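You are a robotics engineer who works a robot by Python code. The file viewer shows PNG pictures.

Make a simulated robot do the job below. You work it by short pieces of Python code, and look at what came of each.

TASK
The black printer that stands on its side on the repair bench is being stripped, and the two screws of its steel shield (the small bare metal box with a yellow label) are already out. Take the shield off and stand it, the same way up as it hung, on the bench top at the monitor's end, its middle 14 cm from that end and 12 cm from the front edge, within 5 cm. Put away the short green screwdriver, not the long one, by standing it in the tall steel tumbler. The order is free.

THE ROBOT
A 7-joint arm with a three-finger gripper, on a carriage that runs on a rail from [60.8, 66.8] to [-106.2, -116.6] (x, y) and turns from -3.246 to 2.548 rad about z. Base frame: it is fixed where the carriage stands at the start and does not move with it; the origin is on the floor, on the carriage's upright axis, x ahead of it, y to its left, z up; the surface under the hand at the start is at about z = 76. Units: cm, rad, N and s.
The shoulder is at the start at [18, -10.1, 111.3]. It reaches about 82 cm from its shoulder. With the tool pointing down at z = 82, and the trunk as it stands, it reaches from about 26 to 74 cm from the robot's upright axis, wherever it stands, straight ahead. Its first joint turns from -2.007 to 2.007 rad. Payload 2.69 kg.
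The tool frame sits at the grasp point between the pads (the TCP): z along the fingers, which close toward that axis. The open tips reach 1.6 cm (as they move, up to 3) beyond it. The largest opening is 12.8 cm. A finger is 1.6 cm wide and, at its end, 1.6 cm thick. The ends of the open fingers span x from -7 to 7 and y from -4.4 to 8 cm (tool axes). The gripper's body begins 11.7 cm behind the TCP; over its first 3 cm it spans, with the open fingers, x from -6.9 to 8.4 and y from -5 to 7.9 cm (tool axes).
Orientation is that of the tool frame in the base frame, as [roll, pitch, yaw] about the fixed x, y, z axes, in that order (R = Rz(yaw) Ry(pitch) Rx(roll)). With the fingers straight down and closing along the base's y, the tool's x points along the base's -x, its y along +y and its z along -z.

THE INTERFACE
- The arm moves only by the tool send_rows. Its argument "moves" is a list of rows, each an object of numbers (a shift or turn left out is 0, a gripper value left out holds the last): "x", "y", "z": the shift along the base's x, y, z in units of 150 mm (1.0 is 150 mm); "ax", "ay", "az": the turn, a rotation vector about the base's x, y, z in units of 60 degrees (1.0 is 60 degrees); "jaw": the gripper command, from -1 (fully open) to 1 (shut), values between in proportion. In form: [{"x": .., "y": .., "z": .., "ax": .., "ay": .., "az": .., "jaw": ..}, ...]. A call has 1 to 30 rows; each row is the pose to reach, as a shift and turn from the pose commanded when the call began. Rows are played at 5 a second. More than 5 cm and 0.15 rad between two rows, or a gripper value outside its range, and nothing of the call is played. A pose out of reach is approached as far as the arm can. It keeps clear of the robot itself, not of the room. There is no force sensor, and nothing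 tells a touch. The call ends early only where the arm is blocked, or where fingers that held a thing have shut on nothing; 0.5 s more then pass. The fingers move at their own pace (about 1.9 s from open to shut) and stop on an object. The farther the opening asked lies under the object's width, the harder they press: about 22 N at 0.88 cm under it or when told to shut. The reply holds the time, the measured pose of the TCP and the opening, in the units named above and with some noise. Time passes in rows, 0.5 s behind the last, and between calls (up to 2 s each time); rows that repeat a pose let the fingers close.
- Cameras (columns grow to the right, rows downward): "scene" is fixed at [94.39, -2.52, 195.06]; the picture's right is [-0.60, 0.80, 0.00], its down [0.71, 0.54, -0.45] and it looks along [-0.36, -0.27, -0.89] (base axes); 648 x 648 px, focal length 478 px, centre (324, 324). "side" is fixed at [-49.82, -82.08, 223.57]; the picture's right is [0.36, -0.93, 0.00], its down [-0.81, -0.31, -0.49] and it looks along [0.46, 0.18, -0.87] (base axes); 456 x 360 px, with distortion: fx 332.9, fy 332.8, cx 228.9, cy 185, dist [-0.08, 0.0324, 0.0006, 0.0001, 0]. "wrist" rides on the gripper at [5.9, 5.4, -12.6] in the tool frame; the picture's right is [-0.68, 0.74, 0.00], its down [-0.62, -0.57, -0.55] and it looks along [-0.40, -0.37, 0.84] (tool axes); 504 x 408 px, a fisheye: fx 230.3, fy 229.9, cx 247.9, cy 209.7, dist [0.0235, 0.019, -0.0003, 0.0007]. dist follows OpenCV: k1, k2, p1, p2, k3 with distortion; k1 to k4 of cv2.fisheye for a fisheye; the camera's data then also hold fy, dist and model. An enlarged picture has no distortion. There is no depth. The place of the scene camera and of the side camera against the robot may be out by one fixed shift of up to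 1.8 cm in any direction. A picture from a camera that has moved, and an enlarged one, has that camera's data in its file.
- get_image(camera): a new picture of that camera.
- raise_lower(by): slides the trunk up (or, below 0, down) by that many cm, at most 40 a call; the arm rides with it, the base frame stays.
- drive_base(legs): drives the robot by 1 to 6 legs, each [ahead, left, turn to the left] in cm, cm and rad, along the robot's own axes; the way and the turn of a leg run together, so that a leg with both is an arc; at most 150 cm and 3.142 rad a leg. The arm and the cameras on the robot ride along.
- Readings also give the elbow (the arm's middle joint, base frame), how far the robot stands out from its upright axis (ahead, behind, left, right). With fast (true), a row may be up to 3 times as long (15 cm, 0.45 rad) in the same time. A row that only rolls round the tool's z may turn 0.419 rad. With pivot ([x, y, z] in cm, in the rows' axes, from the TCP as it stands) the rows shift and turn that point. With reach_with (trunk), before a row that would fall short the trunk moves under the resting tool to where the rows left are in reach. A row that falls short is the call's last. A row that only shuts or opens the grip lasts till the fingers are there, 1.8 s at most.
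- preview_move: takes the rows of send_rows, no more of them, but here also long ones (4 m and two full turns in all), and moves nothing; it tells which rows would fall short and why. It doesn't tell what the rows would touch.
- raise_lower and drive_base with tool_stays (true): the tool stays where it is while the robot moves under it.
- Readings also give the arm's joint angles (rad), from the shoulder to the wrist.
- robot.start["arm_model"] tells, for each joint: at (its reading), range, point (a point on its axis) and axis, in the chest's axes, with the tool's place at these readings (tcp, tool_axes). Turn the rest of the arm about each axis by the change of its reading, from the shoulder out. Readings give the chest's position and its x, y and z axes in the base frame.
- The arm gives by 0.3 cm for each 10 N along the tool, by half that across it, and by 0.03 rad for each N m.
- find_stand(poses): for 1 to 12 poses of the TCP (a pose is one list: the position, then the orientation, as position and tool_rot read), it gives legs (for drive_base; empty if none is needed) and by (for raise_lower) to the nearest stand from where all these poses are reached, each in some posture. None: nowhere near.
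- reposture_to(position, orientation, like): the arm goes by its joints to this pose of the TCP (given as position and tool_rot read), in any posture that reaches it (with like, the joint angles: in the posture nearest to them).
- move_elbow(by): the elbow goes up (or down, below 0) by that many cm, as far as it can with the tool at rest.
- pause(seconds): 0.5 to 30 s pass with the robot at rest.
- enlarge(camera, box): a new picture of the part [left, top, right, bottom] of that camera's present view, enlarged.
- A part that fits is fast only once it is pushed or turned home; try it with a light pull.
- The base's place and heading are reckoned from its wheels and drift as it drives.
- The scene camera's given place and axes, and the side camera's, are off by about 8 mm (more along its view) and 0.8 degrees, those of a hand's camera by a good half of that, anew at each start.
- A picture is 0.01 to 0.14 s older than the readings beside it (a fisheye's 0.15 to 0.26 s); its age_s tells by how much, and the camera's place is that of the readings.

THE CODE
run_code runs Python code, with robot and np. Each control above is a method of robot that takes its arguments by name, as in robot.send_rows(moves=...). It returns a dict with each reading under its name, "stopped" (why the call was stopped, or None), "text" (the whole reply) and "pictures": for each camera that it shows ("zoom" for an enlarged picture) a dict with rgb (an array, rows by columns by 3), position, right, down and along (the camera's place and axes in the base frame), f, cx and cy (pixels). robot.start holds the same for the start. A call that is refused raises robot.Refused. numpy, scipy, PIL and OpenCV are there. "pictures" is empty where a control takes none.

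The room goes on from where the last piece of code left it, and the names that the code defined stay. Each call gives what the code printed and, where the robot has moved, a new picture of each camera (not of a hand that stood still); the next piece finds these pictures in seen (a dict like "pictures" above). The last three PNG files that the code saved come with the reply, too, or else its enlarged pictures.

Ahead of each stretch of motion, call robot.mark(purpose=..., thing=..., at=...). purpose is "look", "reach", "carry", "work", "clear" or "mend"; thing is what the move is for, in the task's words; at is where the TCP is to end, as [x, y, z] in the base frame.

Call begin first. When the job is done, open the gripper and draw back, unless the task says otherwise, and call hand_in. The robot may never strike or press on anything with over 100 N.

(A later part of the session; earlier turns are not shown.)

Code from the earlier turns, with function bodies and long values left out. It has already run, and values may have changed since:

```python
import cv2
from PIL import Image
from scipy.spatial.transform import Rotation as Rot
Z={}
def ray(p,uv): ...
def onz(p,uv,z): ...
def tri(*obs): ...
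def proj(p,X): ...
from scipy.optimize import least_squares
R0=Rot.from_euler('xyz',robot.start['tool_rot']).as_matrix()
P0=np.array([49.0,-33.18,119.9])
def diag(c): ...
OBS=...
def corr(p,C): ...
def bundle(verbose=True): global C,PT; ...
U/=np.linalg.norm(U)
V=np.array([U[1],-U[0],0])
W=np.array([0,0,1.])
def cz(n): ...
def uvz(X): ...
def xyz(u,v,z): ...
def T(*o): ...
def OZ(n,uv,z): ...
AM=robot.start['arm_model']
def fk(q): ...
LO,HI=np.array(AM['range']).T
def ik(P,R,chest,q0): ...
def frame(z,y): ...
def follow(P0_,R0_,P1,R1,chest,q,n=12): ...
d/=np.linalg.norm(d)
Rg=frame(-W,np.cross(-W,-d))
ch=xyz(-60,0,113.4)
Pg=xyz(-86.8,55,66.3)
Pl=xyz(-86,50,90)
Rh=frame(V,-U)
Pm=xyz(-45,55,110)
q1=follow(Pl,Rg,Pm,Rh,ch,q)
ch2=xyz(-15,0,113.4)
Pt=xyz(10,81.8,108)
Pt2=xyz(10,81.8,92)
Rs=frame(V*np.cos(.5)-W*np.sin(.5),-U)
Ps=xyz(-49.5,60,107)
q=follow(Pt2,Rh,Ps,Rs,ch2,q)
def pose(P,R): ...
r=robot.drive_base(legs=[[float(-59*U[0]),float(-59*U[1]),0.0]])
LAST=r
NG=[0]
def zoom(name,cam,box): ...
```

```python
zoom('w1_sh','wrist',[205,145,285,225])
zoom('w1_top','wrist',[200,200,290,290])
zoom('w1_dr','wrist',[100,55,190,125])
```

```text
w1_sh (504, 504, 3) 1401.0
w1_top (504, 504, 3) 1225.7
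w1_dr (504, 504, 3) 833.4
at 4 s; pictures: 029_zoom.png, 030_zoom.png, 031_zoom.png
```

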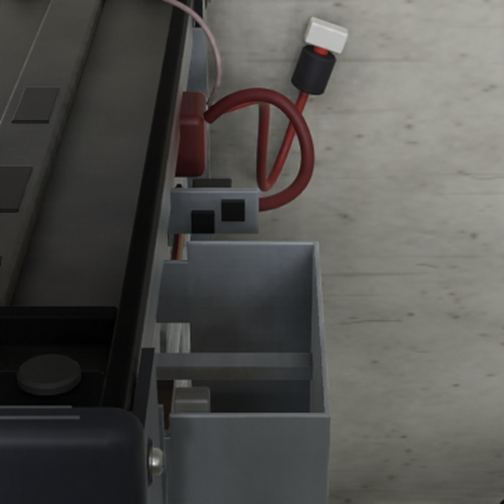

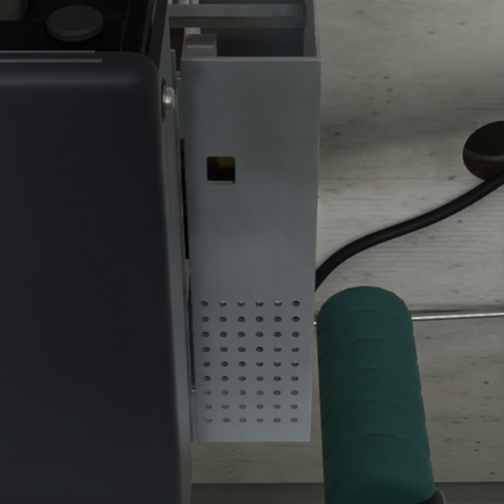

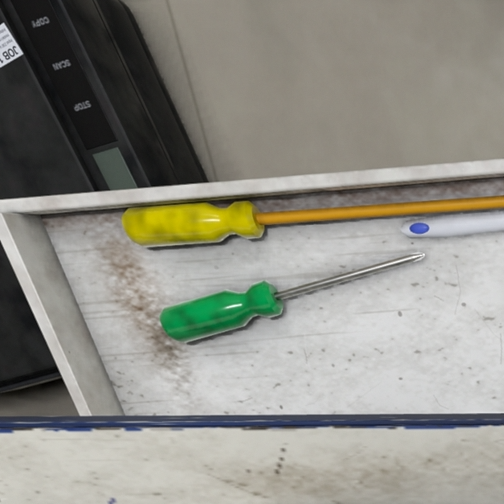

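```python
OBS['BR']+=[('w1_sh',(318,242))];OBS['TR']+=[('w1_sh',(330,413)),('w1_top',(320,58))];OBS['TL']+=[('w1_top',(310,441))];OBS['TBL']+=[('w1_top',(198,441))]
OBS['TBR']=[('w1_sh',(170,413)),('sc_sh',(482,138))]
OBS['BBR']=[('w1_sh',(188,242)),('wr_sh',(109,99))]
OBS['slot']=[('w1_top',(221,170)),('sc_sh',(387,165))]
OBS['tscrew']=[('w1_top',(170,100)),('sc_sh',(492,64))]
OBS['conn']+=[('w1_sh',(327,35))]
OBS['tip']+=[('w1_dr',(425,256))];OBS['junc']=[('sc_h',(303,420)),('sd_h',(173,101)),('w1_dr',(277,297))]
OBS['yjunc']=[('sc_h',(491,400)),('sd_h',(91,143)),('w1_dr',(257,219))]
OBS['blue']=[('sc_dr',(404,483)),('sd_dr',(81,77)),('w1_dr',(419,228))]
SIGX={'w1':[.4,.4,.1]+[.003]*3}
bundle()
def overlay(name,pts,fn,lines=(),scale=1):
    im=np.ascontiguousarray(Z[name]['rgb']).copy();p=cz(name)
    if scale!=1: im=cv2.resize(im,None,fx=scale,fy=scale,interpolation=cv2.INTER_CUBIC)
    for X in pts:
        a=proj(p,X)[0]*scale;cv2.circle(im,(int(round(a[0])),int(round(a[1]))),2,(255,0,0),-1)
    for L in lines:
        cv2.polylines(im,[np.round(proj(p,L)*scale).astype(np.int32)],False,(255,0,255),1,cv2.LINE_AA)
    Image.fromarray(im).save(fn)
ax=PT['tip']-PT['junc'];ax/=np.linalg.norm(ax);print(uvz(ax))
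for n in ['w1_dr','sd_h']:
    pts=[]
    for s in range(0,10):
        c=PT['junc']-s*ax;l=np.cross(ax,c-cz(n)['position']);l/=np.linalg.norm(l);pts+=[c,c+1.25*l,c-1.25*l]
    overlay(n,pts,n+'_o.png',scale=2)
```

```text
tum [ 67.241 -47.623  88.523] uv [10.059 81.781] [0.4, 0.7, 0.6, 0.1]
phone [ 45.568 -53.148  77.389] uv [-8.617 69.476] [0.9, 0.6, 1.2]
stain [ 60.651 -58.194  75.939] uv [-2.193 84.025] [0.2, 0.9, 0.8]
cross [ 54.476 -69.821  77.778] uv [-14.948  87.288] [1.0, 1.6, 4.4]
sponge [ 90.075 -30.292  78.686] uv [38.248 86.996] [0.8, 0.8, 0.9]
corner [92.139 12.523 75.935] uv [71.294 59.696] [0.2, 0.2]
TL [ 28.421 -92.859 106.608] uv [-49.524  83.534] [0.3, 0.3, 0.5, 0.5]
TR [ 17.291 -82.602 106.584] uv [-49.433  68.399] [0.5, 0.3, 0.8, 1.2]
BR [ 17.273 -82.587  97.82 ] uv [-49.435  68.375] [1.5, 0.5, 0.7, 0.8]
BL [ 28.466 -92.798  97.824] uv [-49.449  83.526] [0.8, 1.8]
TBL [ 25.899 -95.556 106.651] uv [-53.217  83.485] [1.2, 1.2, 0.1]
h1 [ 26.958 -91.537 103.683] uv [-49.532  81.562] [0.3, 0.3]
h2 [ 19.205 -84.377 100.183] uv [-49.458  71.009] [0.6, 0.5]
tip [-10.798 -87.42   63.545] uv [-71.908  50.874] [0.4, 0.4, 2.7, 0.7]
junc [-16.286 -96.991  64.466] uv [-82.68  53.26] [0.4, 0.6, 0.9]
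pscrew [ 14.109 -84.811  77.656] uv [-53.209  67.533] [0.2, 0.2]
phole [ 15.414 -87.786  82.695] uv [-54.53   70.502] [0.8, 1.1]
conn [ 18.656 -82.529  77.097] uv [-48.461  69.358] [0.9, 2.2, 0.6]
f1 [ 48.987 -25.94  118.504] uv [13.802 53.685] [0.1, 0.3]
f2 [ 55.229 -36.778 118.492] uv [ 9.991 65.598] [0.1, 0.4]
TBR [ 14.779 -85.256 106.629] uv [-53.087  68.328] [0.1, 0.1]
BBR [ 14.81  -85.308  97.796] uv [-53.105  68.386] [0.1, 0.1]
slot [ 18.2   -87.095 106.671] uv [-52.144  72.096] [0.2, 0.3]
tscrew [ 14.187 -84.782 109.667] uv [-53.135  67.571] [0.4, 0.6]
yjunc [-19.578 -93.871  64.441] uv [-82.589  48.725] [0.3, 0.6, 0.4]
blue [-11.849 -86.305  64.133] uv [-71.791  49.346] [0.5, 0.4, 0.9]
scene [0.149 0.077 0.198] [ 0.46  -0.383  0.357]
side [ 0.077  0.159 -0.146] [-0.356  0.141 -0.138]
wrist [-0.091 -0.325 -0.795] [-0.01   0.031  0.064]
sh [0.31  0.327 0.063] [-0.  0.  0.]
w0 [ 0.001 -0.022  0.024] [ 0.009  0.    -0.009]
w1 [0.107 0.037 0.003] [-0.017  0.007  0.004]
[ 0.973 -0.216 -0.083]
at 4 s; pictures: w1_dr_o.png, sd_h_o.png
```

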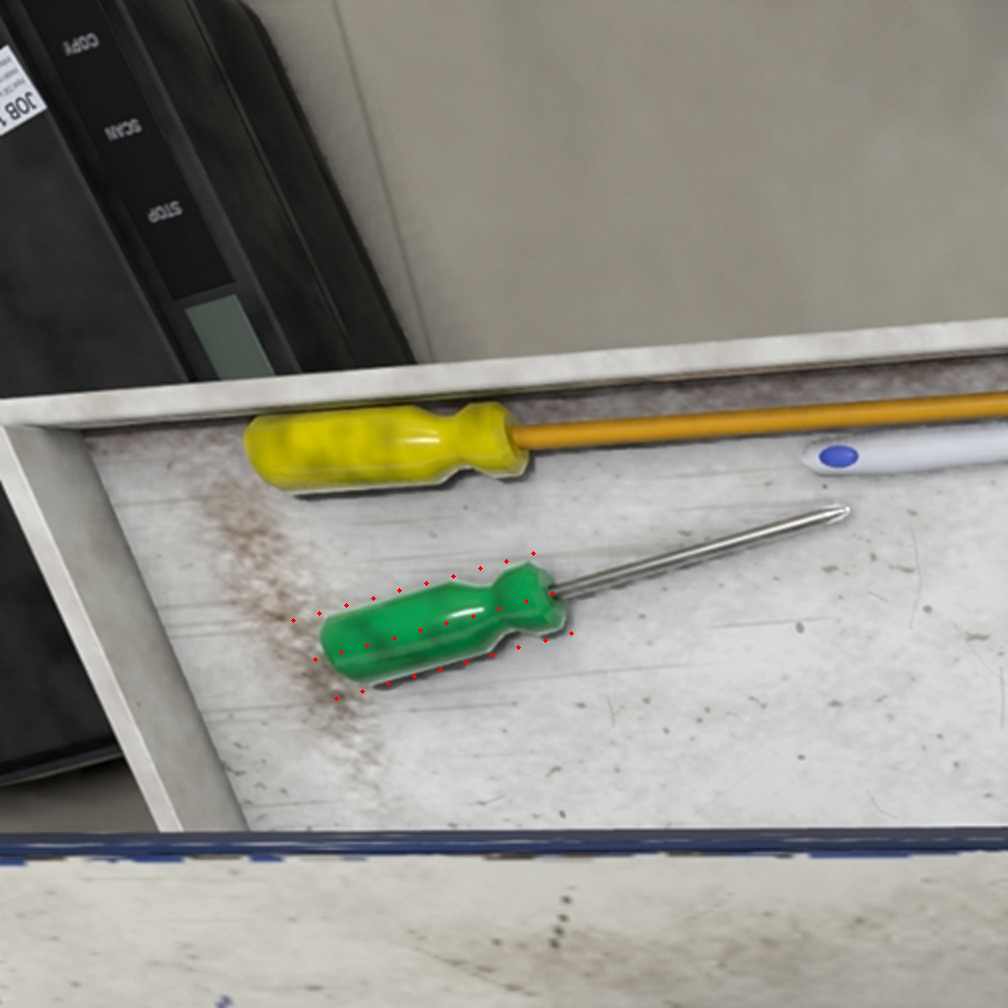

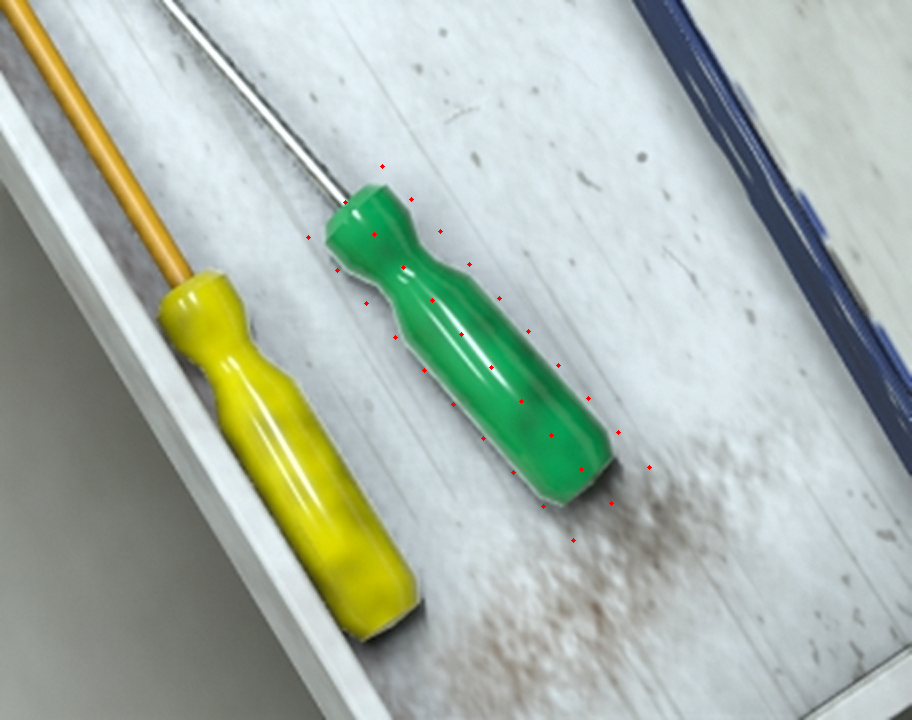

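```python
from scipy.special import comb
CMD=dict(P=np.array(LAST['position']),R=Rot.from_euler('xyz',LAST['tool_rot']).as_matrix(),gap=12.8)
def bez(ctrl,s):
    n=len(ctrl)-1;return sum(comb(n,i)*s**i*(1-s)**(n-i)*np.array(c) for i,c in enumerate(ctrl))
def ss(x): x=np.clip(x,0,1);return x*x*(3-2*x)
def plan(ctrl,R1=None,gap=None,rot=(0,1),gp=(0,1),vmax=3.6,wmax=.12,start=None,nmin=3):
    st=start or CMD;R1=st['R'] if R1 is None else R1;gap=st['gap'] if gap is None else gap
    rv=Rot.from_matrix(R1@st['R'].T).as_rotvec();ctrl=[st['P']]+list(ctrl)
    for n in range(nmin,90):
        v=np.minimum(1,np.minimum(np.arange(n)+.5,n-np.arange(n)-.5)/3.);S=np.cumsum(v)/v.sum()
        fr=np.clip((S-rot[0])/(rot[1]-rot[0]),0,1)
        Ps=np.array([bez(ctrl,s) for s in S])
        if np.linalg.norm(np.diff(np.r_[[st['P']],Ps],axis=0),axis=1).max()<=vmax and np.diff(np.r_[0,fr]).max()*np.linalg.norm(rv)<=wmax:break
    return [dict(P=p,R=Rot.from_rotvec(f*rv).as_matrix()@st['R'],gap=st['gap']+(gap-st['gap'])*np.clip((s-gp[0])/(gp[1]-gp[0]),0,1)) for p,f,s in zip(Ps,fr,S)]
def rows(path):
    out=[]
    for w in path:
        dp=(w['P']-CMD['P'])/15;rv=Rot.from_matrix(w['R']@CMD['R'].T).as_rotvec()/(np.pi/3)
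        out.append(dict(zip(['x','y','z','ax','ay','az','jaw'],map(float,[*dp,*rv,np.clip(1-w['gap']/6.4,-1,1)]))))
    return out
def prev(path): print(len(path),'rows:',robot.preview_move(moves=rows(path))['text'])
def go(path):
    global LAST,CMD
    r=robot.send_rows(moves=rows(path));LAST=r;NG[0]+=1;CMD=dict(path[-1]);print(r['text'])
    P=np.array(r['position']);R=Rot.from_euler('xyz',r['tool_rot']).as_matrix()
    print('stopped',r['stopped'],'uvz',uvz(P),'err',uvz(P-CMD['P']),uvz(Rot.from_matrix(R@CMD['R'].T).as_rotvec()))
    return r
Rg0=frame(np.cross(-ax,np.cross(-W,-ax)),np.cross(-W,-ax))
Rg=Rot.from_rotvec(-ax*np.radians(3)).as_matrix()@Rg0
print('x',uvz(Rg[:,0]),'y',uvz(Rg[:,1]),'z',uvz(Rg[:,2]))
Hc=PT['junc']-5.1*ax
Pg=Hc-Rg@[0,0.75,1.9];print(uvz(Pg))
Ppre=Pg-11*Rg[:,2]-0.6*V
path=plan([xyz(-66,52,119),xyz(-85,52.5,104),Ppre],Rg,5.2,rot=(0,.8),gp=(.2,.8))
prev(path)
print(np.array([uvz(w['P']) for w in path]))
```

```text
x [-0.973  0.216  0.083] y [-0.22  -0.974 -0.052] z [-0.07   0.069 -0.995]
[-87.344  54.958  66.82 ]
24 rows: every row is in reach
[[-50.807  58.363 119.866]
 [-51.928  57.917 119.763]
 [-53.816  57.226 119.484]
 [-56.105  56.477 118.977]
 [-58.408  55.814 118.282]
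 [-60.709  55.231 117.402]
 [-62.997  54.725 116.339]
 [-65.257  54.292 115.093]
 [-67.476  53.927 113.668]
 [-69.641  53.627 112.065]
 [-71.737  53.386 110.286]
 [-73.752  53.202 108.332]
 [-75.671  53.069 106.206]
 [-77.482  52.984 103.909]
 [-79.17   52.943 101.444]
 [-80.723  52.941  98.812]
 [-82.127  52.974  96.015]
 [-83.368  53.038  93.055]
 [-84.433  53.129  89.934]
 [-85.308  53.242  86.653]
 [-85.98   53.375  83.215]
 [-86.374  53.496  80.231]
 [-86.536  53.573  78.389]
 [-86.577  53.599  77.766]]
at 4 s; pictures: scene, wrist, side
```

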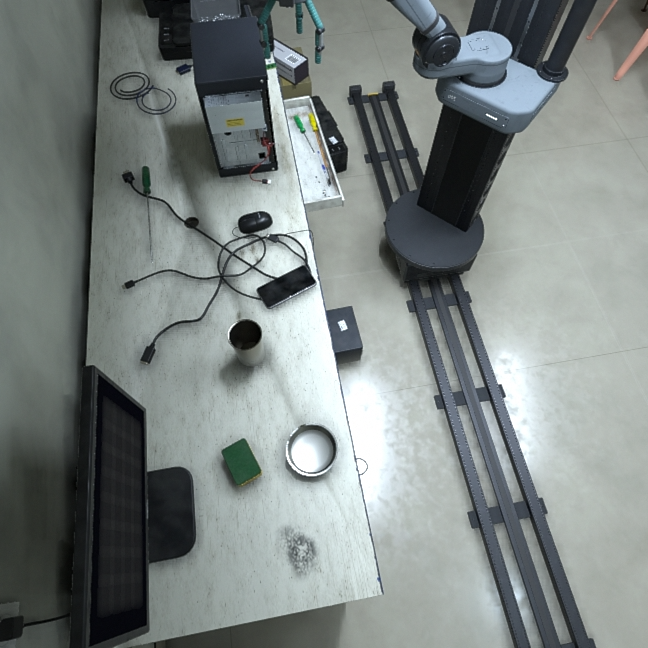

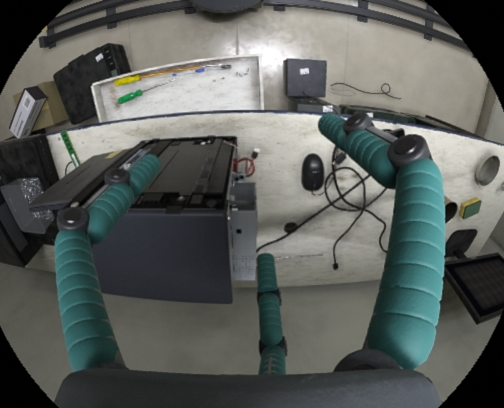

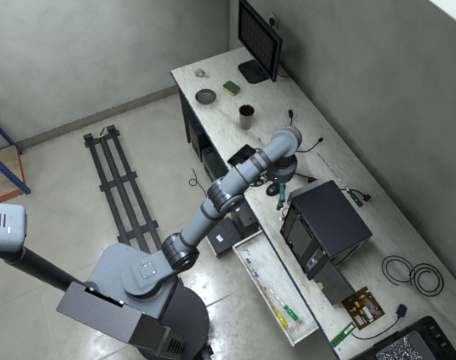

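```python
def keep(name,cam):
    p=dict(seen[cam]);p['cam']=cam
    if cam=='wrist': p['R']=Rot.from_euler('xyz',LAST['tool_rot']).as_matrix(); p['P']=np.array(LAST['position']); p['grp']='w%d'%NG[0]
    Z[name]=p
keep('w1','wrist')
print(T(('w1',(28,208)),('side0',(355,293))),T(('w1',(95,156)),('side0',(333,306))))
```

```text
(array([-93.318,  67.951, 106.346]), [0.19, 0.19]) (array([-93.27 ,  67.788,  79.838]), [0.14, 0.14])
at 4 s; pictures: none, as the robot has not moved
```

```python
robot.mark(purpose='reach',thing='short green screwdriver',at=[float(x) for x in Pg])
go(path)
```

```text
time_s: 8.9
position: [-18.6, -100.33, 77.67]
tool_rot: [-3.084, -0.085, -2.093]
finger_gap: 5.18
joint angles: [1.309, -0.012, 1.038, 1.642, -0.166, 0.415, -2.395]
elbow: [-22.58, -84.32, 124.84]
joints allow a turn about the tool's z of: [5.76, -0.698]
trunk travel left (down, up): [-75.0, 24.0]
robot x, y, heading: [-40.04, -43.81, -0.003]
stands out: [124.0, 89.6, 134.1, 96.5]
chest position: [-39.85, -43.74, 113.3]
chest axes: [[1.0, 0.0015, 0.0], [-0.0015, 1.0, 0.0], [0.0, 0.0, 1.0]]
stopped None uvz [-86.706  53.797  77.67 ] err [-0.13   0.198 -0.096] [-0.005 -0.001 -0.001]
at 9 s; pictures: scene, wrist, side
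```

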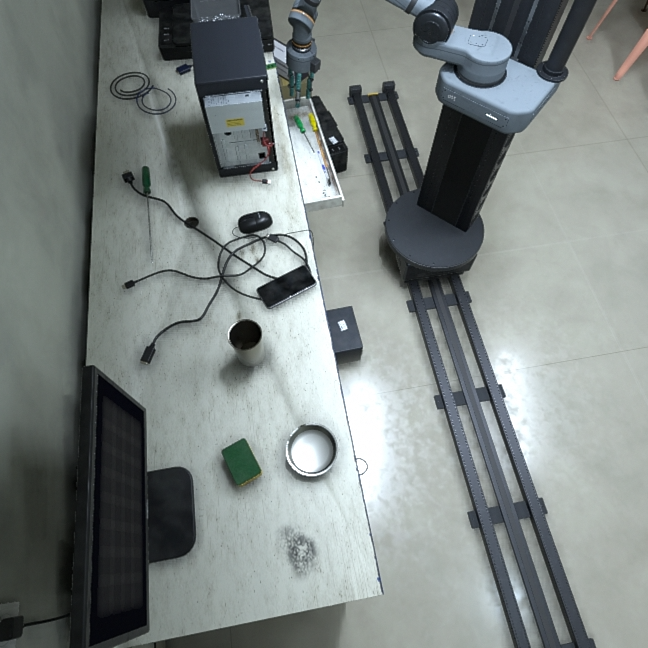

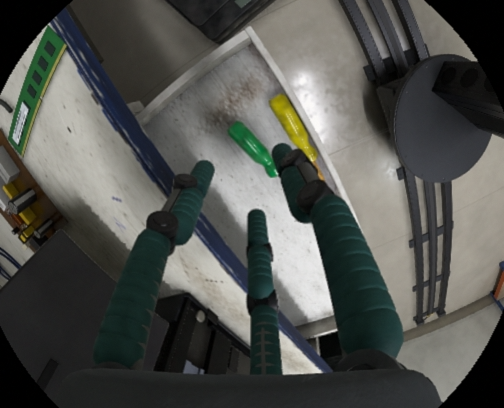

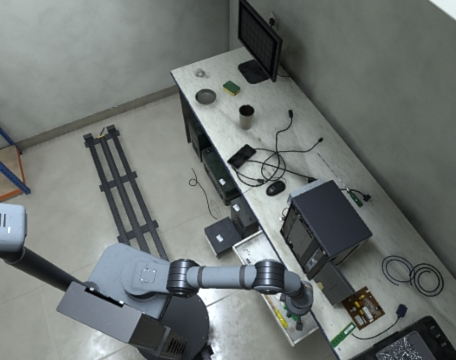

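```python
keep('w2','wrist')
zoom('w2_h','wrist',[170,80,330,240])
zoom('sc2','scene',[268,55,348,140])
def TP(): return np.array(LAST['position']),Rot.from_euler('xyz',LAST['tool_rot']).as_matrix()
def circ(c,R,r): return np.array([c+r*(np.cos(a)*R[:,0]+np.sin(a)*R[:,1]) for a in np.linspace(0,2*np.pi,25)])
def fingers(P,R,gap,zs=(3.0,)):
    r=gap/2+.8
    return [circ(P+R@[r*np.cos(a),r*np.sin(a),z],R,.8) for a in np.radians([90,210,330]) for z in zs]
P,R=TP()
for n in ['w2_h','sc2']:
    pts=[PT['yjunc'],PT['tip']]
    for s in range(0,10):
        c=PT['junc']-s*ax;l=np.cross(ax,c-cz(n)['position']);l/=np.linalg.norm(l);pts+=[c,c+1.15*l,c-1.15*l]
    overlay(n,pts,n+'_o.png',lines=fingers(P,R,5.2,(2.5,))+fingers(Pg,Rg,5.2,(1.9,))+[np.array([xyz(u,59.6,75.95) for u in np.linspace(-95,-82,8)])],scale=2 if n[0]=='w' else 1.5)
```

```text
w2_h (504, 504, 3) 627.5
sc2 (648, 648, 3) 3643.9
at 9 s; pictures: w2_h_o.png, sc2_o.png
```

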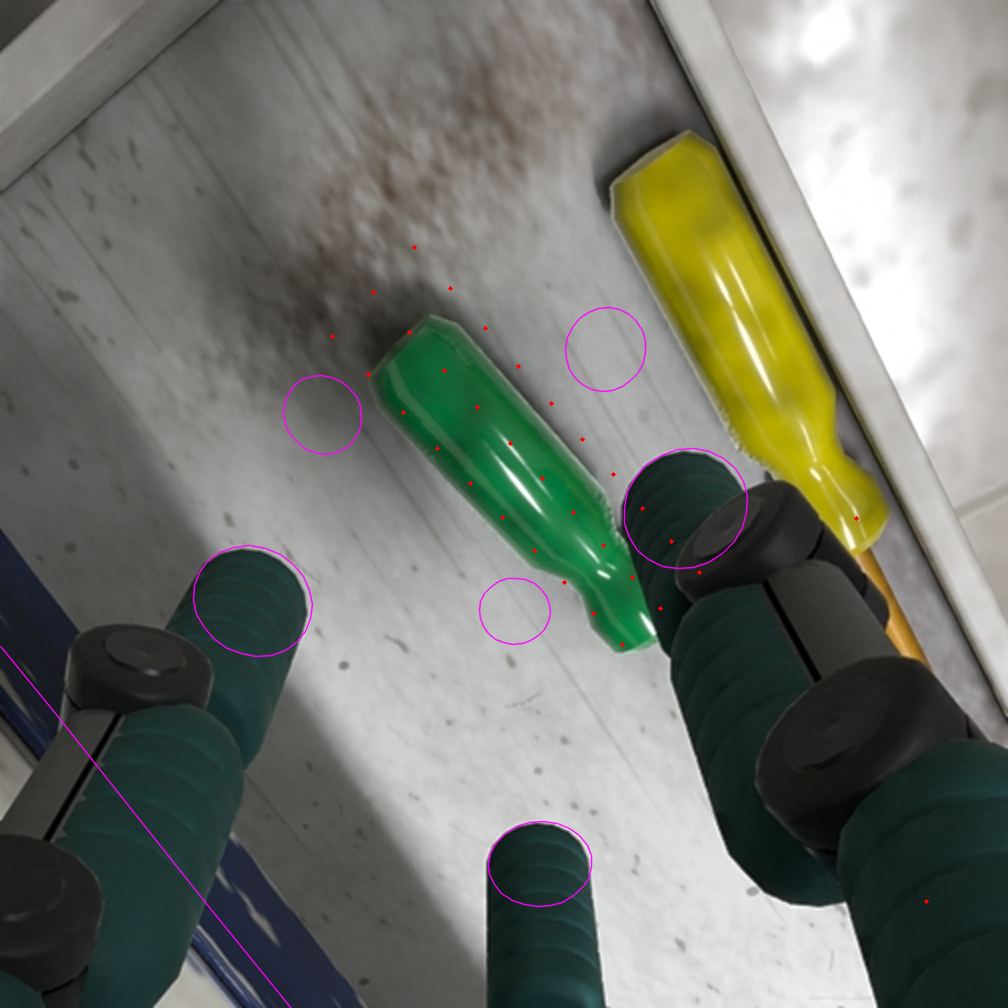

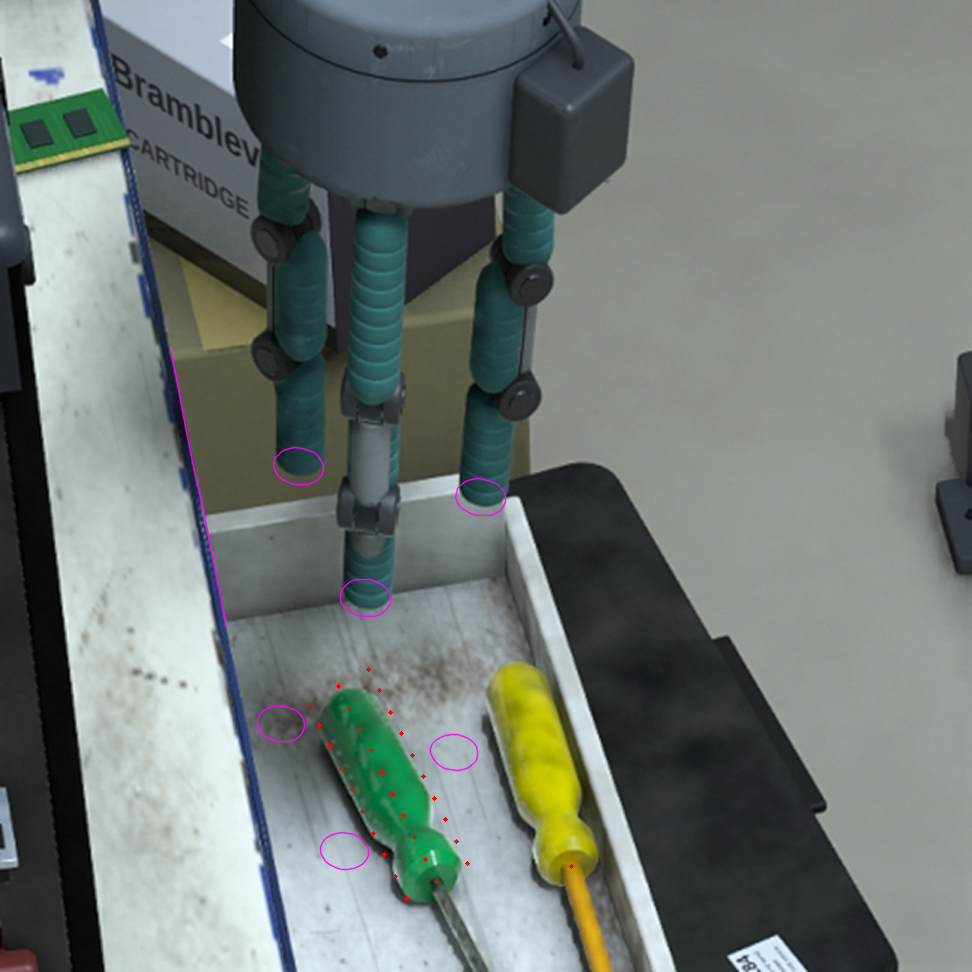

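```python
CMD['P']=np.array(LAST['position'])
Hc=PT['junc']-4.8*ax+0.2*V
Pg=Hc-Rg@[0,0.75,1.85]
robot.mark(purpose='reach',thing='short green screwdriver',at=[float(x) for x in Pg])
go(plan([Pg-8*Rg[:,2]-0.2*V,Pg-4*Rg[:,2],Pg],vmax=2.2))
zoom('w3_h','wrist',[150,110,350,310])
zoom('sc3','scene',[268,70,348,155])
```

```text
time_s: 11.3
position: [-18.01, -101.39, 66.74]
tool_rot: [-3.085, -0.083, -2.092]
finger_gap: 5.18
joint angles: [1.297, -0.005, 1.403, 1.335, -0.162, 0.353, -2.363]
elbow: [-21.6, -86.8, 114.79]
joints allow a turn about the tool's z of: [5.76, -0.698]
trunk travel left (down, up): [-75.0, 24.0]
robot x, y, heading: [-40.04, -43.81, -0.003]
stands out: [124.0, 89.6, 134.1, 96.5]
chest position: [-39.85, -43.75, 113.3]
chest axes: [[1.0, 0.0015, 0.0], [-0.0015, 1.0, 0.0], [0.0, 0.0, 1.0]]
stopped None uvz [-87.093  54.947  66.74 ] err [-0.037 -0.15  -0.005] [-0.004  0.001 -0.   ]
w3_h (504, 504, 3) 510.4
sc3 (648, 648, 3) 3643.9
at 11 s; pictures: scene, wrist, side, 039_zoom.png, 040_zoom.png
```

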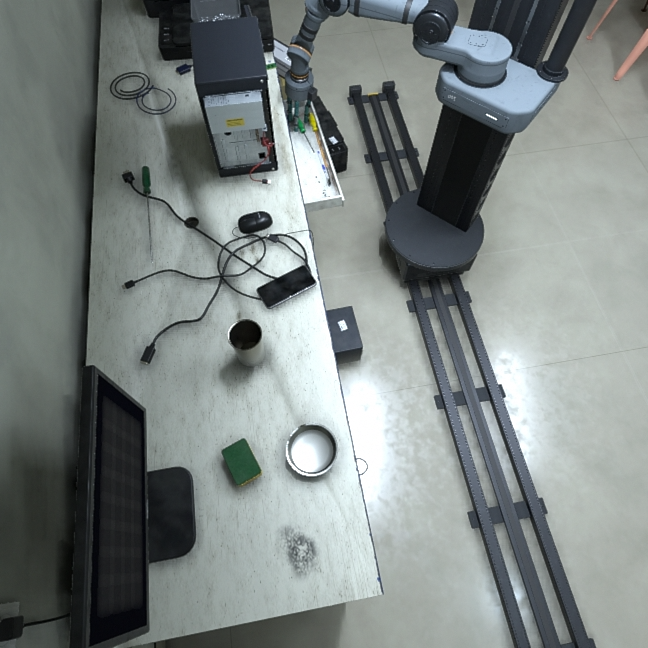

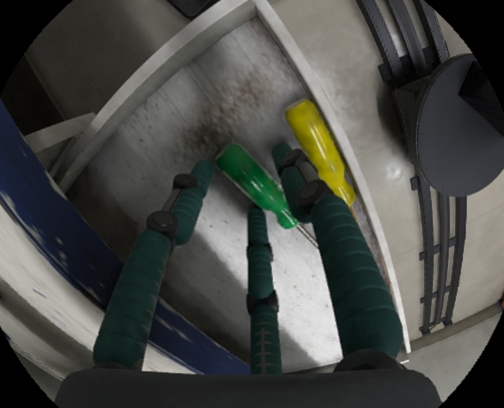

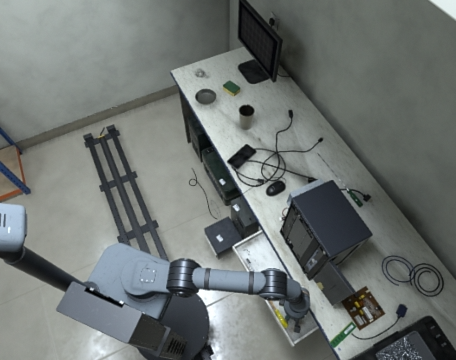

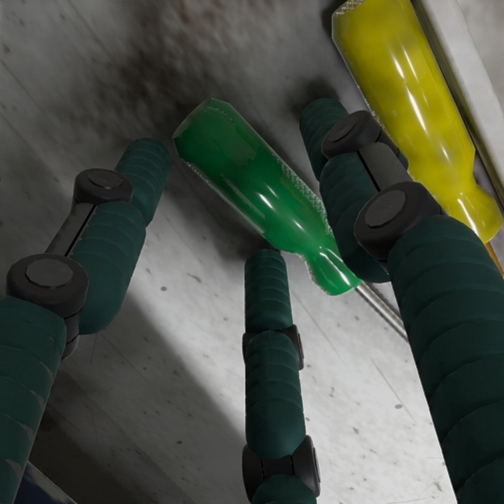

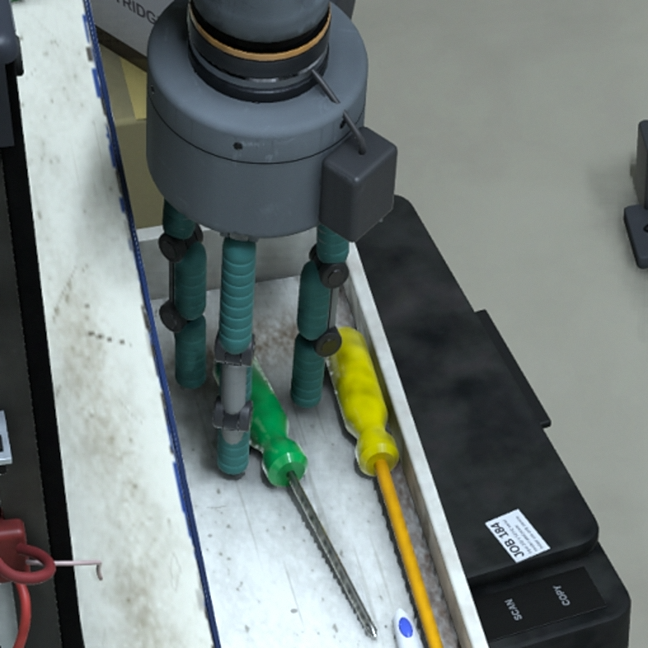

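```python
go([dict(P=CMD['P'],R=CMD['R'],gap=2.2)])
zoom('w4_h','wrist',[150,110,350,310])
zoom('sc4','scene',[268,75,353,160])
```

```text
time_s: 12.0
position: [-18.0, -101.42, 66.74]
tool_rot: [-3.085, -0.083, -2.092]
finger_gap: 3.72
joint angles: [1.297, -0.005, 1.403, 1.333, -0.161, 0.356, -2.365]
elbow: [-21.6, -86.56, 114.74]
joints allow a turn about the tool's z of: [5.76, -0.698]
trunk travel left (down, up): [-75.0, 24.0]
robot x, y, heading: [-40.04, -43.81, -0.003]
stands out: [124.0, 89.6, 134.1, 96.5]
chest position: [-39.85, -43.75, 113.3]
chest axes: [[1.0, 0.0015, 0.0], [-0.0015, 1.0, 0.0], [0.0, 0.0, 1.0]]
stopped None uvz [-87.108  54.974  66.74 ] err [-0.053 -0.123 -0.005] [-0.004  0.001 -0.   ]
w4_h (504, 504, 3) 510.4
sc4 (648, 648, 3) 3643.9
at 12 s; pictures: scene, wrist, side, 043_zoom.png, 044_zoom.png
```

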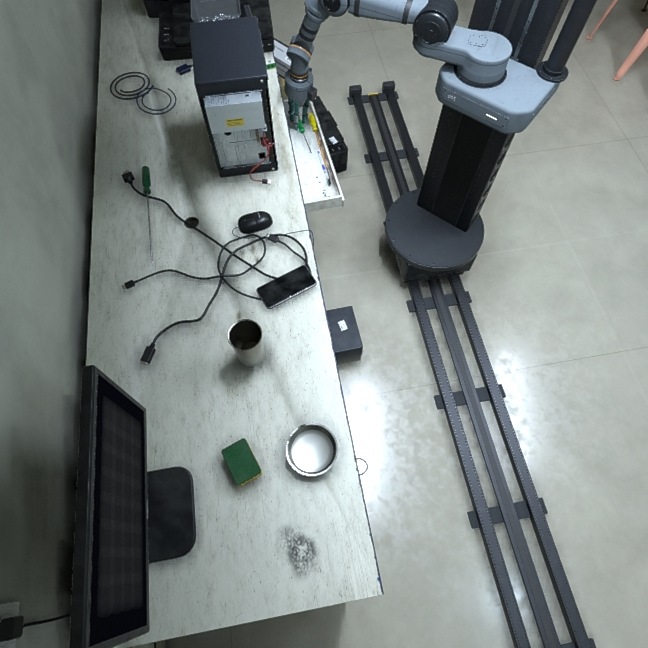

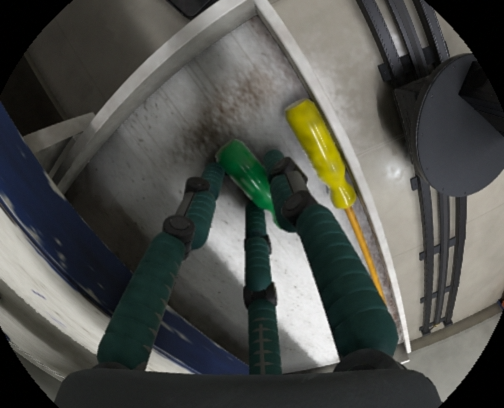

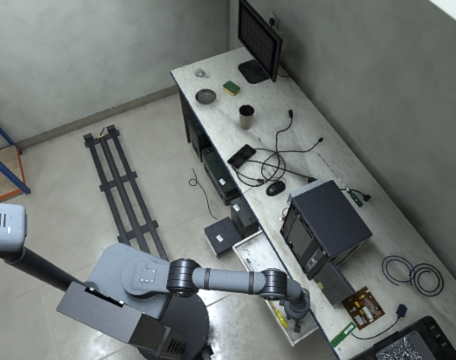

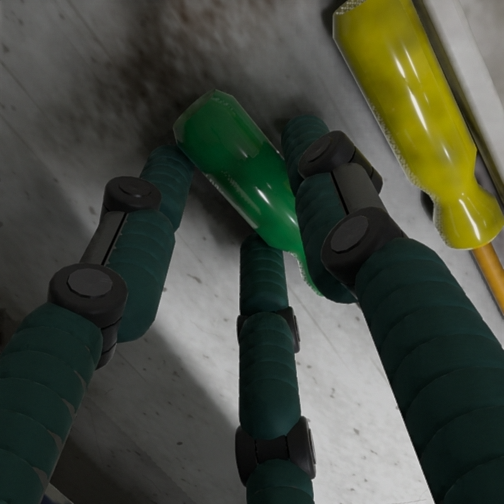

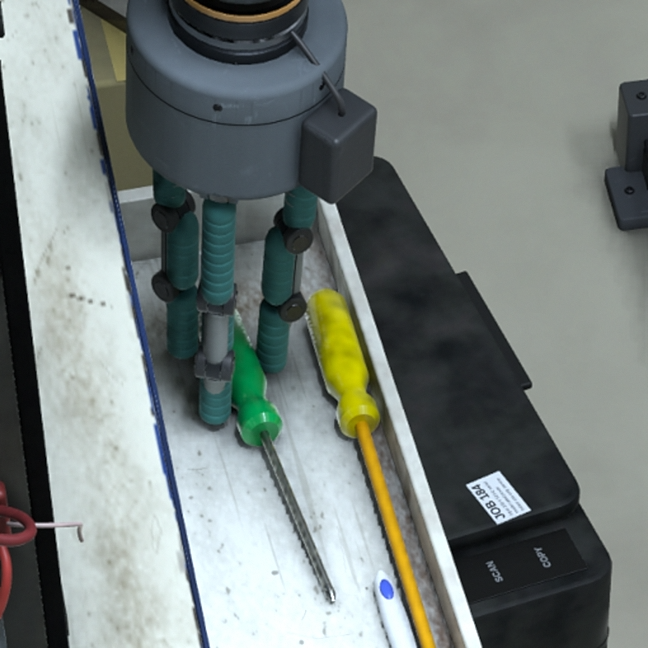

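```python
def Rdir(az,pitch):
    a,p=np.radians([az,pitch]);h=V*np.cos(a)+U*np.sin(a)
    return frame(h*np.cos(p)-W*np.sin(p),-U*np.cos(a)+V*np.sin(a))
def wp(u,v,z,R,du=0,gap=2.2): return dict(P=xyz(u-du,v,z),R=R,gap=gap)
for du in (36,44):
  for az in (-20,0,15):
    Rt=Rdir(az,15);Rs=Rdir(0,25)
    pth=[wp(-86,52,82,Rg),wp(-70,50,95,Rg),wp(10,82,110,Rt,du),wp(10,83,93,Rt,du),wp(8,72,100,Rt,du),wp(-49,57,109,Rs,du),wp(-49.5,68,104,Rs,du),wp(-42,68,104,Rs,du)]
    print(du,az,end=' ');prev(pth)
```

```text
36 -20 8 rows: would fall short: row 6, 7, 8 (row 6: joint 1, 5 at its end (1 is at the shoulder); short by 21.0 cm and 0.157 rad; another posture of the arm reaches the last pose; with reach_with the robot looks for a place from which the rows are in reach)
36 0 8 rows: would fall short: row 6, 7, 8 (row 6: the arm would meet the robot's body; short by 30.3 cm and 0.087 rad; another posture of the arm reaches the last pose; with reach_with the robot looks for a place from which the rows are in reach)
36 15 8 rows: every row is in reach
44 -20 8 rows: would fall short: row 6, 7, 8 (row 6: joint 1, 5 at its end (1 is at the shoulder); short by 28.3 cm and 0.209 rad; another posture of the arm reaches the last pose; with reach_with the robot looks for a place from which the rows are in reach)
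44 0 8 rows: would fall short: row 6, 7, 8 (row 6: the arm would meet the robot's body; short by 40.2 cm and 0.122 rad; another posture of the arm reaches the last pose; with reach_with the robot looks for a place from which the rows are in reach)
44 15 8 rows: every row is in reach
at 12 s; pictures: scene, wrist, side
```

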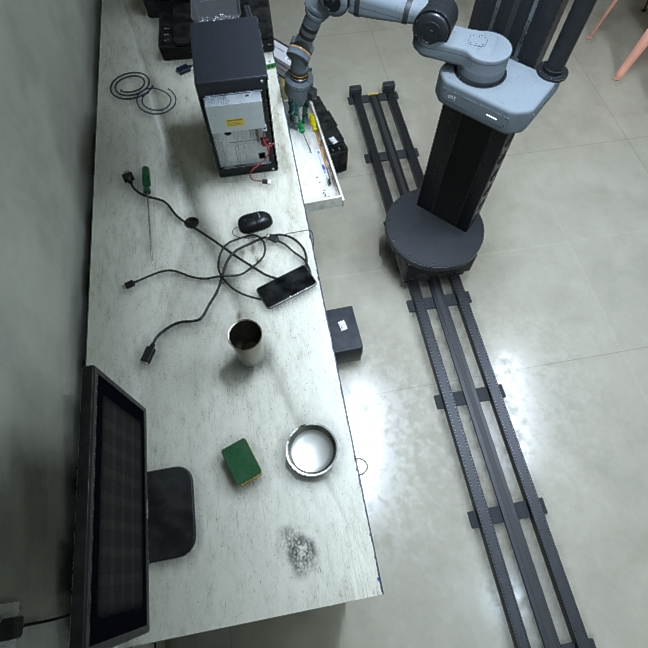

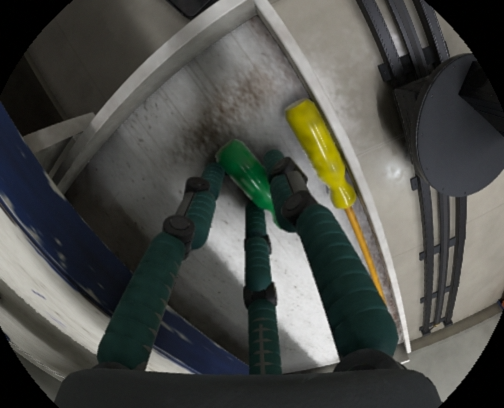

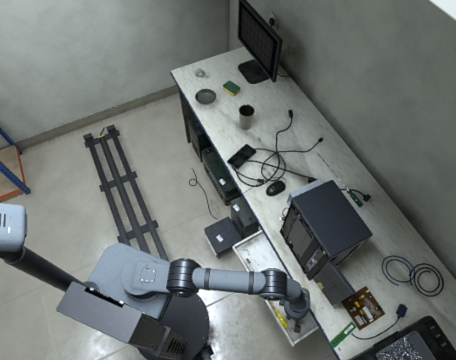

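```python
du=36
p1=plan([Pg-14*Rg[:,2]-0.5*V,xyz(-85,51,90),xyz(-74,50,96)])
print(len(p1),np.array([uvz(w['P']) for w in p1]))
def shift(path,du): return [dict(w,P=w['P']-du*U) for w in path]
for az in (15,22,30):
    Rt=Rdir(az,17);st=dict(p1[-1],P=p1[-1]['P']+du*U)
    p2=plan([xyz(-25,55,108),xyz(5,76,117),xyz(10,82,109.5)],Rt,start=st,rot=(0,.9))
    tail=[wp(10,82,93.5,Rt),wp(5,72,100,Rt),wp(-49,57,109,Rs),wp(-49.5,68,104,Rs),wp(-42,68,104,Rs)]
    print(az,len(p2),end=' ');prev([p1[5],p1[-1]]+shift(p2[1::2]+[p2[-1]]+tail,du))
print(np.array([uvz(w['P']+w['R']@[-15.9,-.5,1.85]) for w in p2]))
```

```text
14 [[-87.011  55.03   67.375]
 [-86.875  54.818  69.228]
 [-86.625  54.439  72.191]
 [-86.259  53.949  75.545]
 [-85.776  53.434  78.685]
 [-85.133  52.904  81.617]
 [-84.287  52.373  84.347]
 [-83.191  51.854  86.88 ]
 [-81.803  51.36   89.222]
 [-80.078  50.902  91.379]
 [-77.971  50.493  93.357]
 [-75.893  50.199  94.872]
 [-74.493  50.047  95.725]
 [-74.     50.     96.   ]]
15 24 20 rows: every row is in reach
22 24 20 rows: every row is in reach
30 24 20 rows: every row is in reach
[[-22.294  47.128  93.036]
 [-21.509  46.997  93.54 ]
 [-20.145  46.936  94.324]
 [-18.43   47.116  95.171]
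 [-16.652  47.564  95.918]
 [-14.827  48.272  96.565]
 [-12.976  49.227  97.114]
 [-11.114  50.416  97.566]
 [ -9.258  51.826  97.924]
 [ -7.425  53.44   98.189]
 [ -5.628  55.241  98.362]
 [ -3.882  57.208  98.444]
 [ -2.203  59.322  98.438]
 [ -0.602  61.559  98.342]
 [  0.904  63.895  98.157]
 [  2.302  66.303  97.881]
 [  3.577  68.757  97.512]
 [  4.715  71.227  97.049]
 [  5.698  73.683  96.486]
 [  6.512  76.093  95.819]
 [  7.554  77.752  95.113]
 [  8.443  78.64   94.419]
 [  8.869  79.111  93.929]
 [  8.993  79.256  93.754]]
at 12 s; pictures: scene, wrist, side
```

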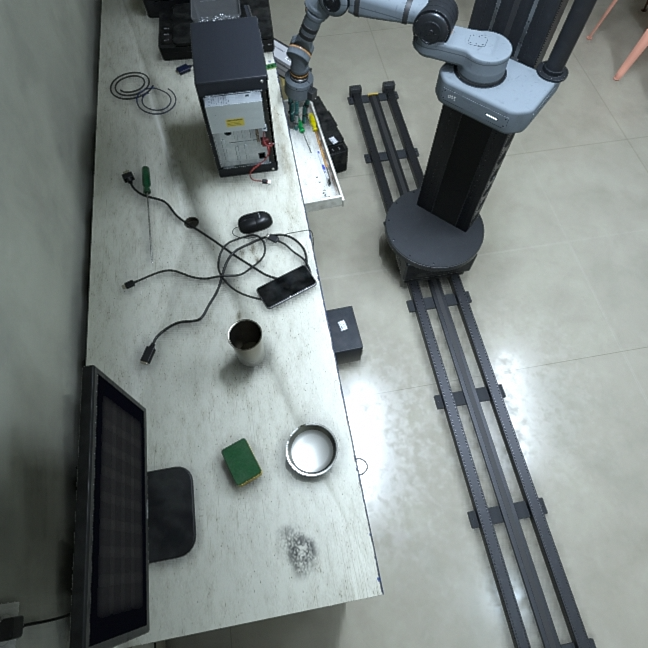

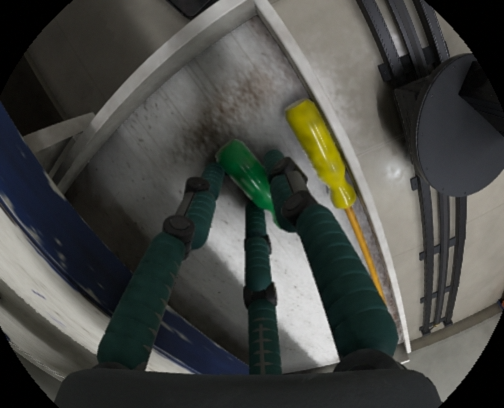

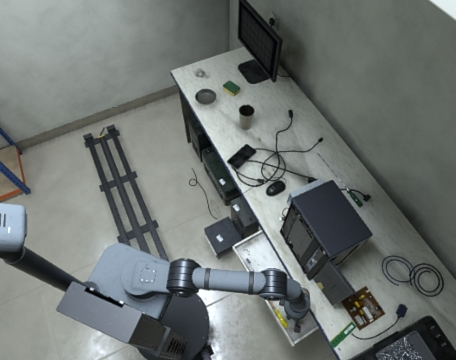

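```python
Pins=xyz(10,82,93.5)
robot.mark(purpose='carry',thing='short green screwdriver',at=[float(x) for x in Pins])
go(p1)
keep('w5','wrist')
P,R=TP()
c=proj(cz('scene0'),P+R@[-6,0,1])[0];zoom('sc5','scene',[c[0]-50,c[1]-50,c[0]+50,c[1]+50] if c[1]>50 else [c[0]-50,0,c[0]+50,100])
```

```text
time_s: 15.2
position: [-12.9, -88.25, 95.86]
tool_rot: [-3.085, -0.084, -2.094]
finger_gap: 3.68
joint angles: [1.152, -0.061, 0.346, 2.086, -0.258, 0.721, -2.269]
elbow: [-21.4, -69.8, 138.98]
joints allow a turn about the tool's z of: [5.76, -0.873]
trunk travel left (down, up): [-75.0, 24.0]
robot x, y, heading: [-40.04, -43.81, -0.003]
stands out: [124.0, 89.6, 134.1, 96.5]
chest position: [-39.85, -43.73, 113.3]
chest axes: [[1.0, 0.0015, -0.0001], [-0.0015, 1.0, -0.0001], [0.0001, 0.0001, 1.0]]
stopped None uvz [-73.937  49.878  95.86 ] err [ 0.063 -0.122 -0.14 ] [-0.004  0.    -0.002]
sc5 (648, 648, 3) 3097.3
at 15 s; pictures: scene, wrist, side, 058_zoom.png
```

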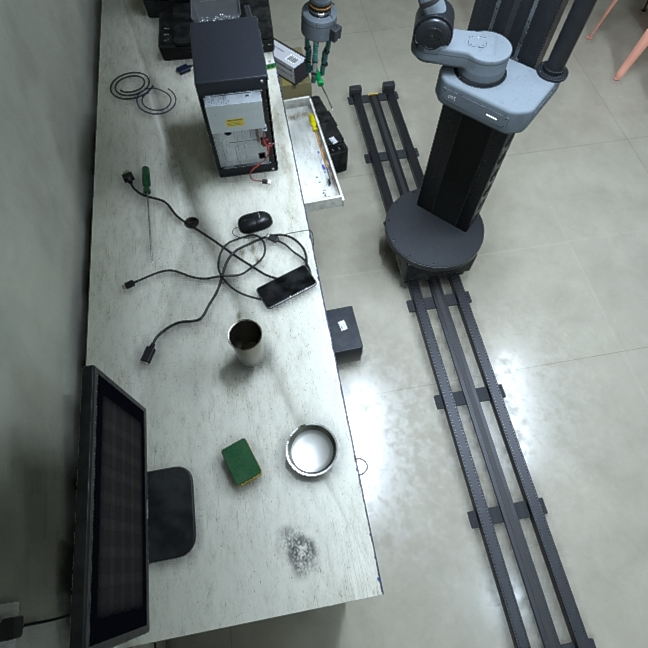

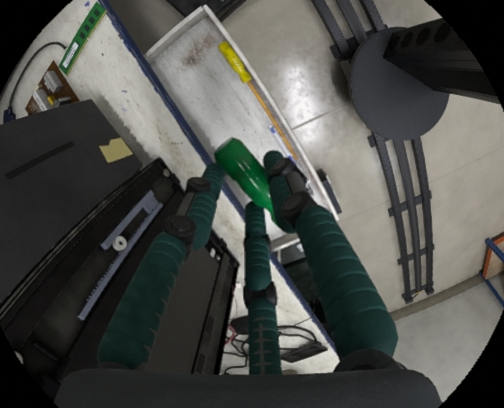

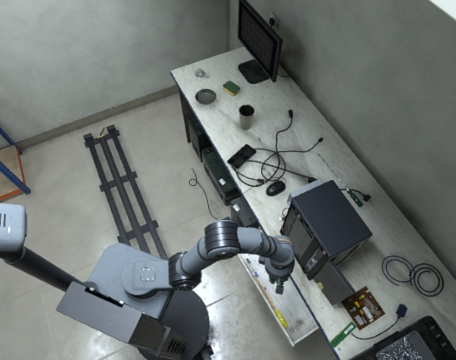

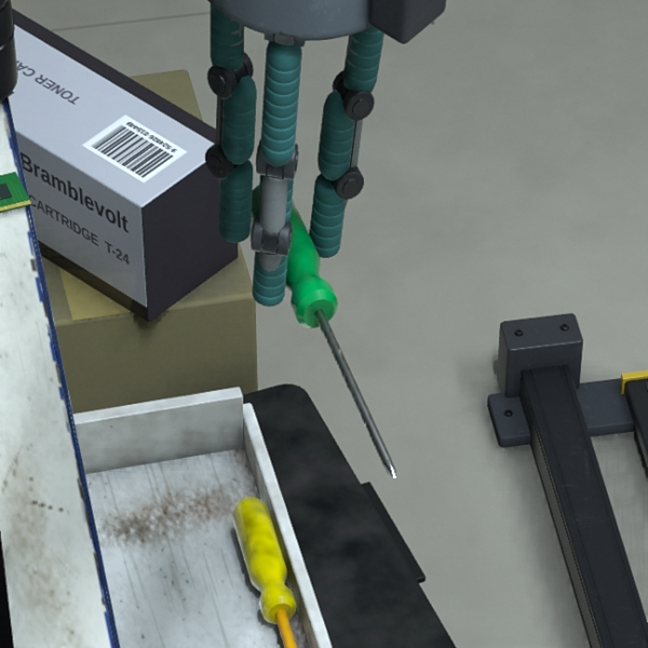

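```python
P5,R5=TP()
def zat(name,cam,X,h):
    c=proj(cz(cam+'0'),X)[0];Hh,Ww=Z[cam+'0']['rgb'].shape[:2];w=h*Ww/Hh
    l=float(np.clip(c[0]-w,0,Ww-2*w));t=float(np.clip(c[1]-h,0,Hh-2*h));zoom(name,cam,[l,t,l+2*w,t+2*h])
def drive(du):
    global LAST
    h=LAST['robot x, y, heading'][2];d=Rot.from_rotvec([0,0,-h]).as_matrix()@(du*U);Pb=np.array(LAST['position'])
    r=robot.drive_base(legs=[[float(d[0]),float(d[1]),0.0]]);print(r['text'],r['stopped']);LAST=r;NG[0]+=1
    CMD['P']=np.array(r['position']);print(uvz(CMD['P']))
drive(36)
P,R=TP()
zat('sc6','scene',P+R@[-6,0,1],50);zat('sd6','side',P+R@[-6,0,1],32)
```

```text
time_s: 17.6
position: [10.7, -62.22, 95.94]
tool_rot: [-3.085, -0.081, -2.098]
finger_gap: 3.68
joint angles: [1.155, -0.061, 0.347, 2.082, -0.255, 0.721, -2.274]
elbow: [2.56, -43.57, 139.11]
trunk travel left (down, up): [-75.0, 24.0]
robot x, y, heading: [-16.12, -17.47, -0.005]
stands out: [99.4, 113.1, 108.1, 123.4]
chest position: [-15.91, -17.41, 113.25]
chest axes: [[1.0, -0.0036, 0.0009], [0.0036, 1.0, 0.0008], [-0.0009, -0.0008, 1.0]] None
[-38.801  49.803  95.94 ]
sc6 (648, 648, 3) 3097.3
sd6 (360, 456, 3) 1866.2
at 18 s; pictures: scene, wrist, side, 061_zoom.png, 062_zoom.png
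```

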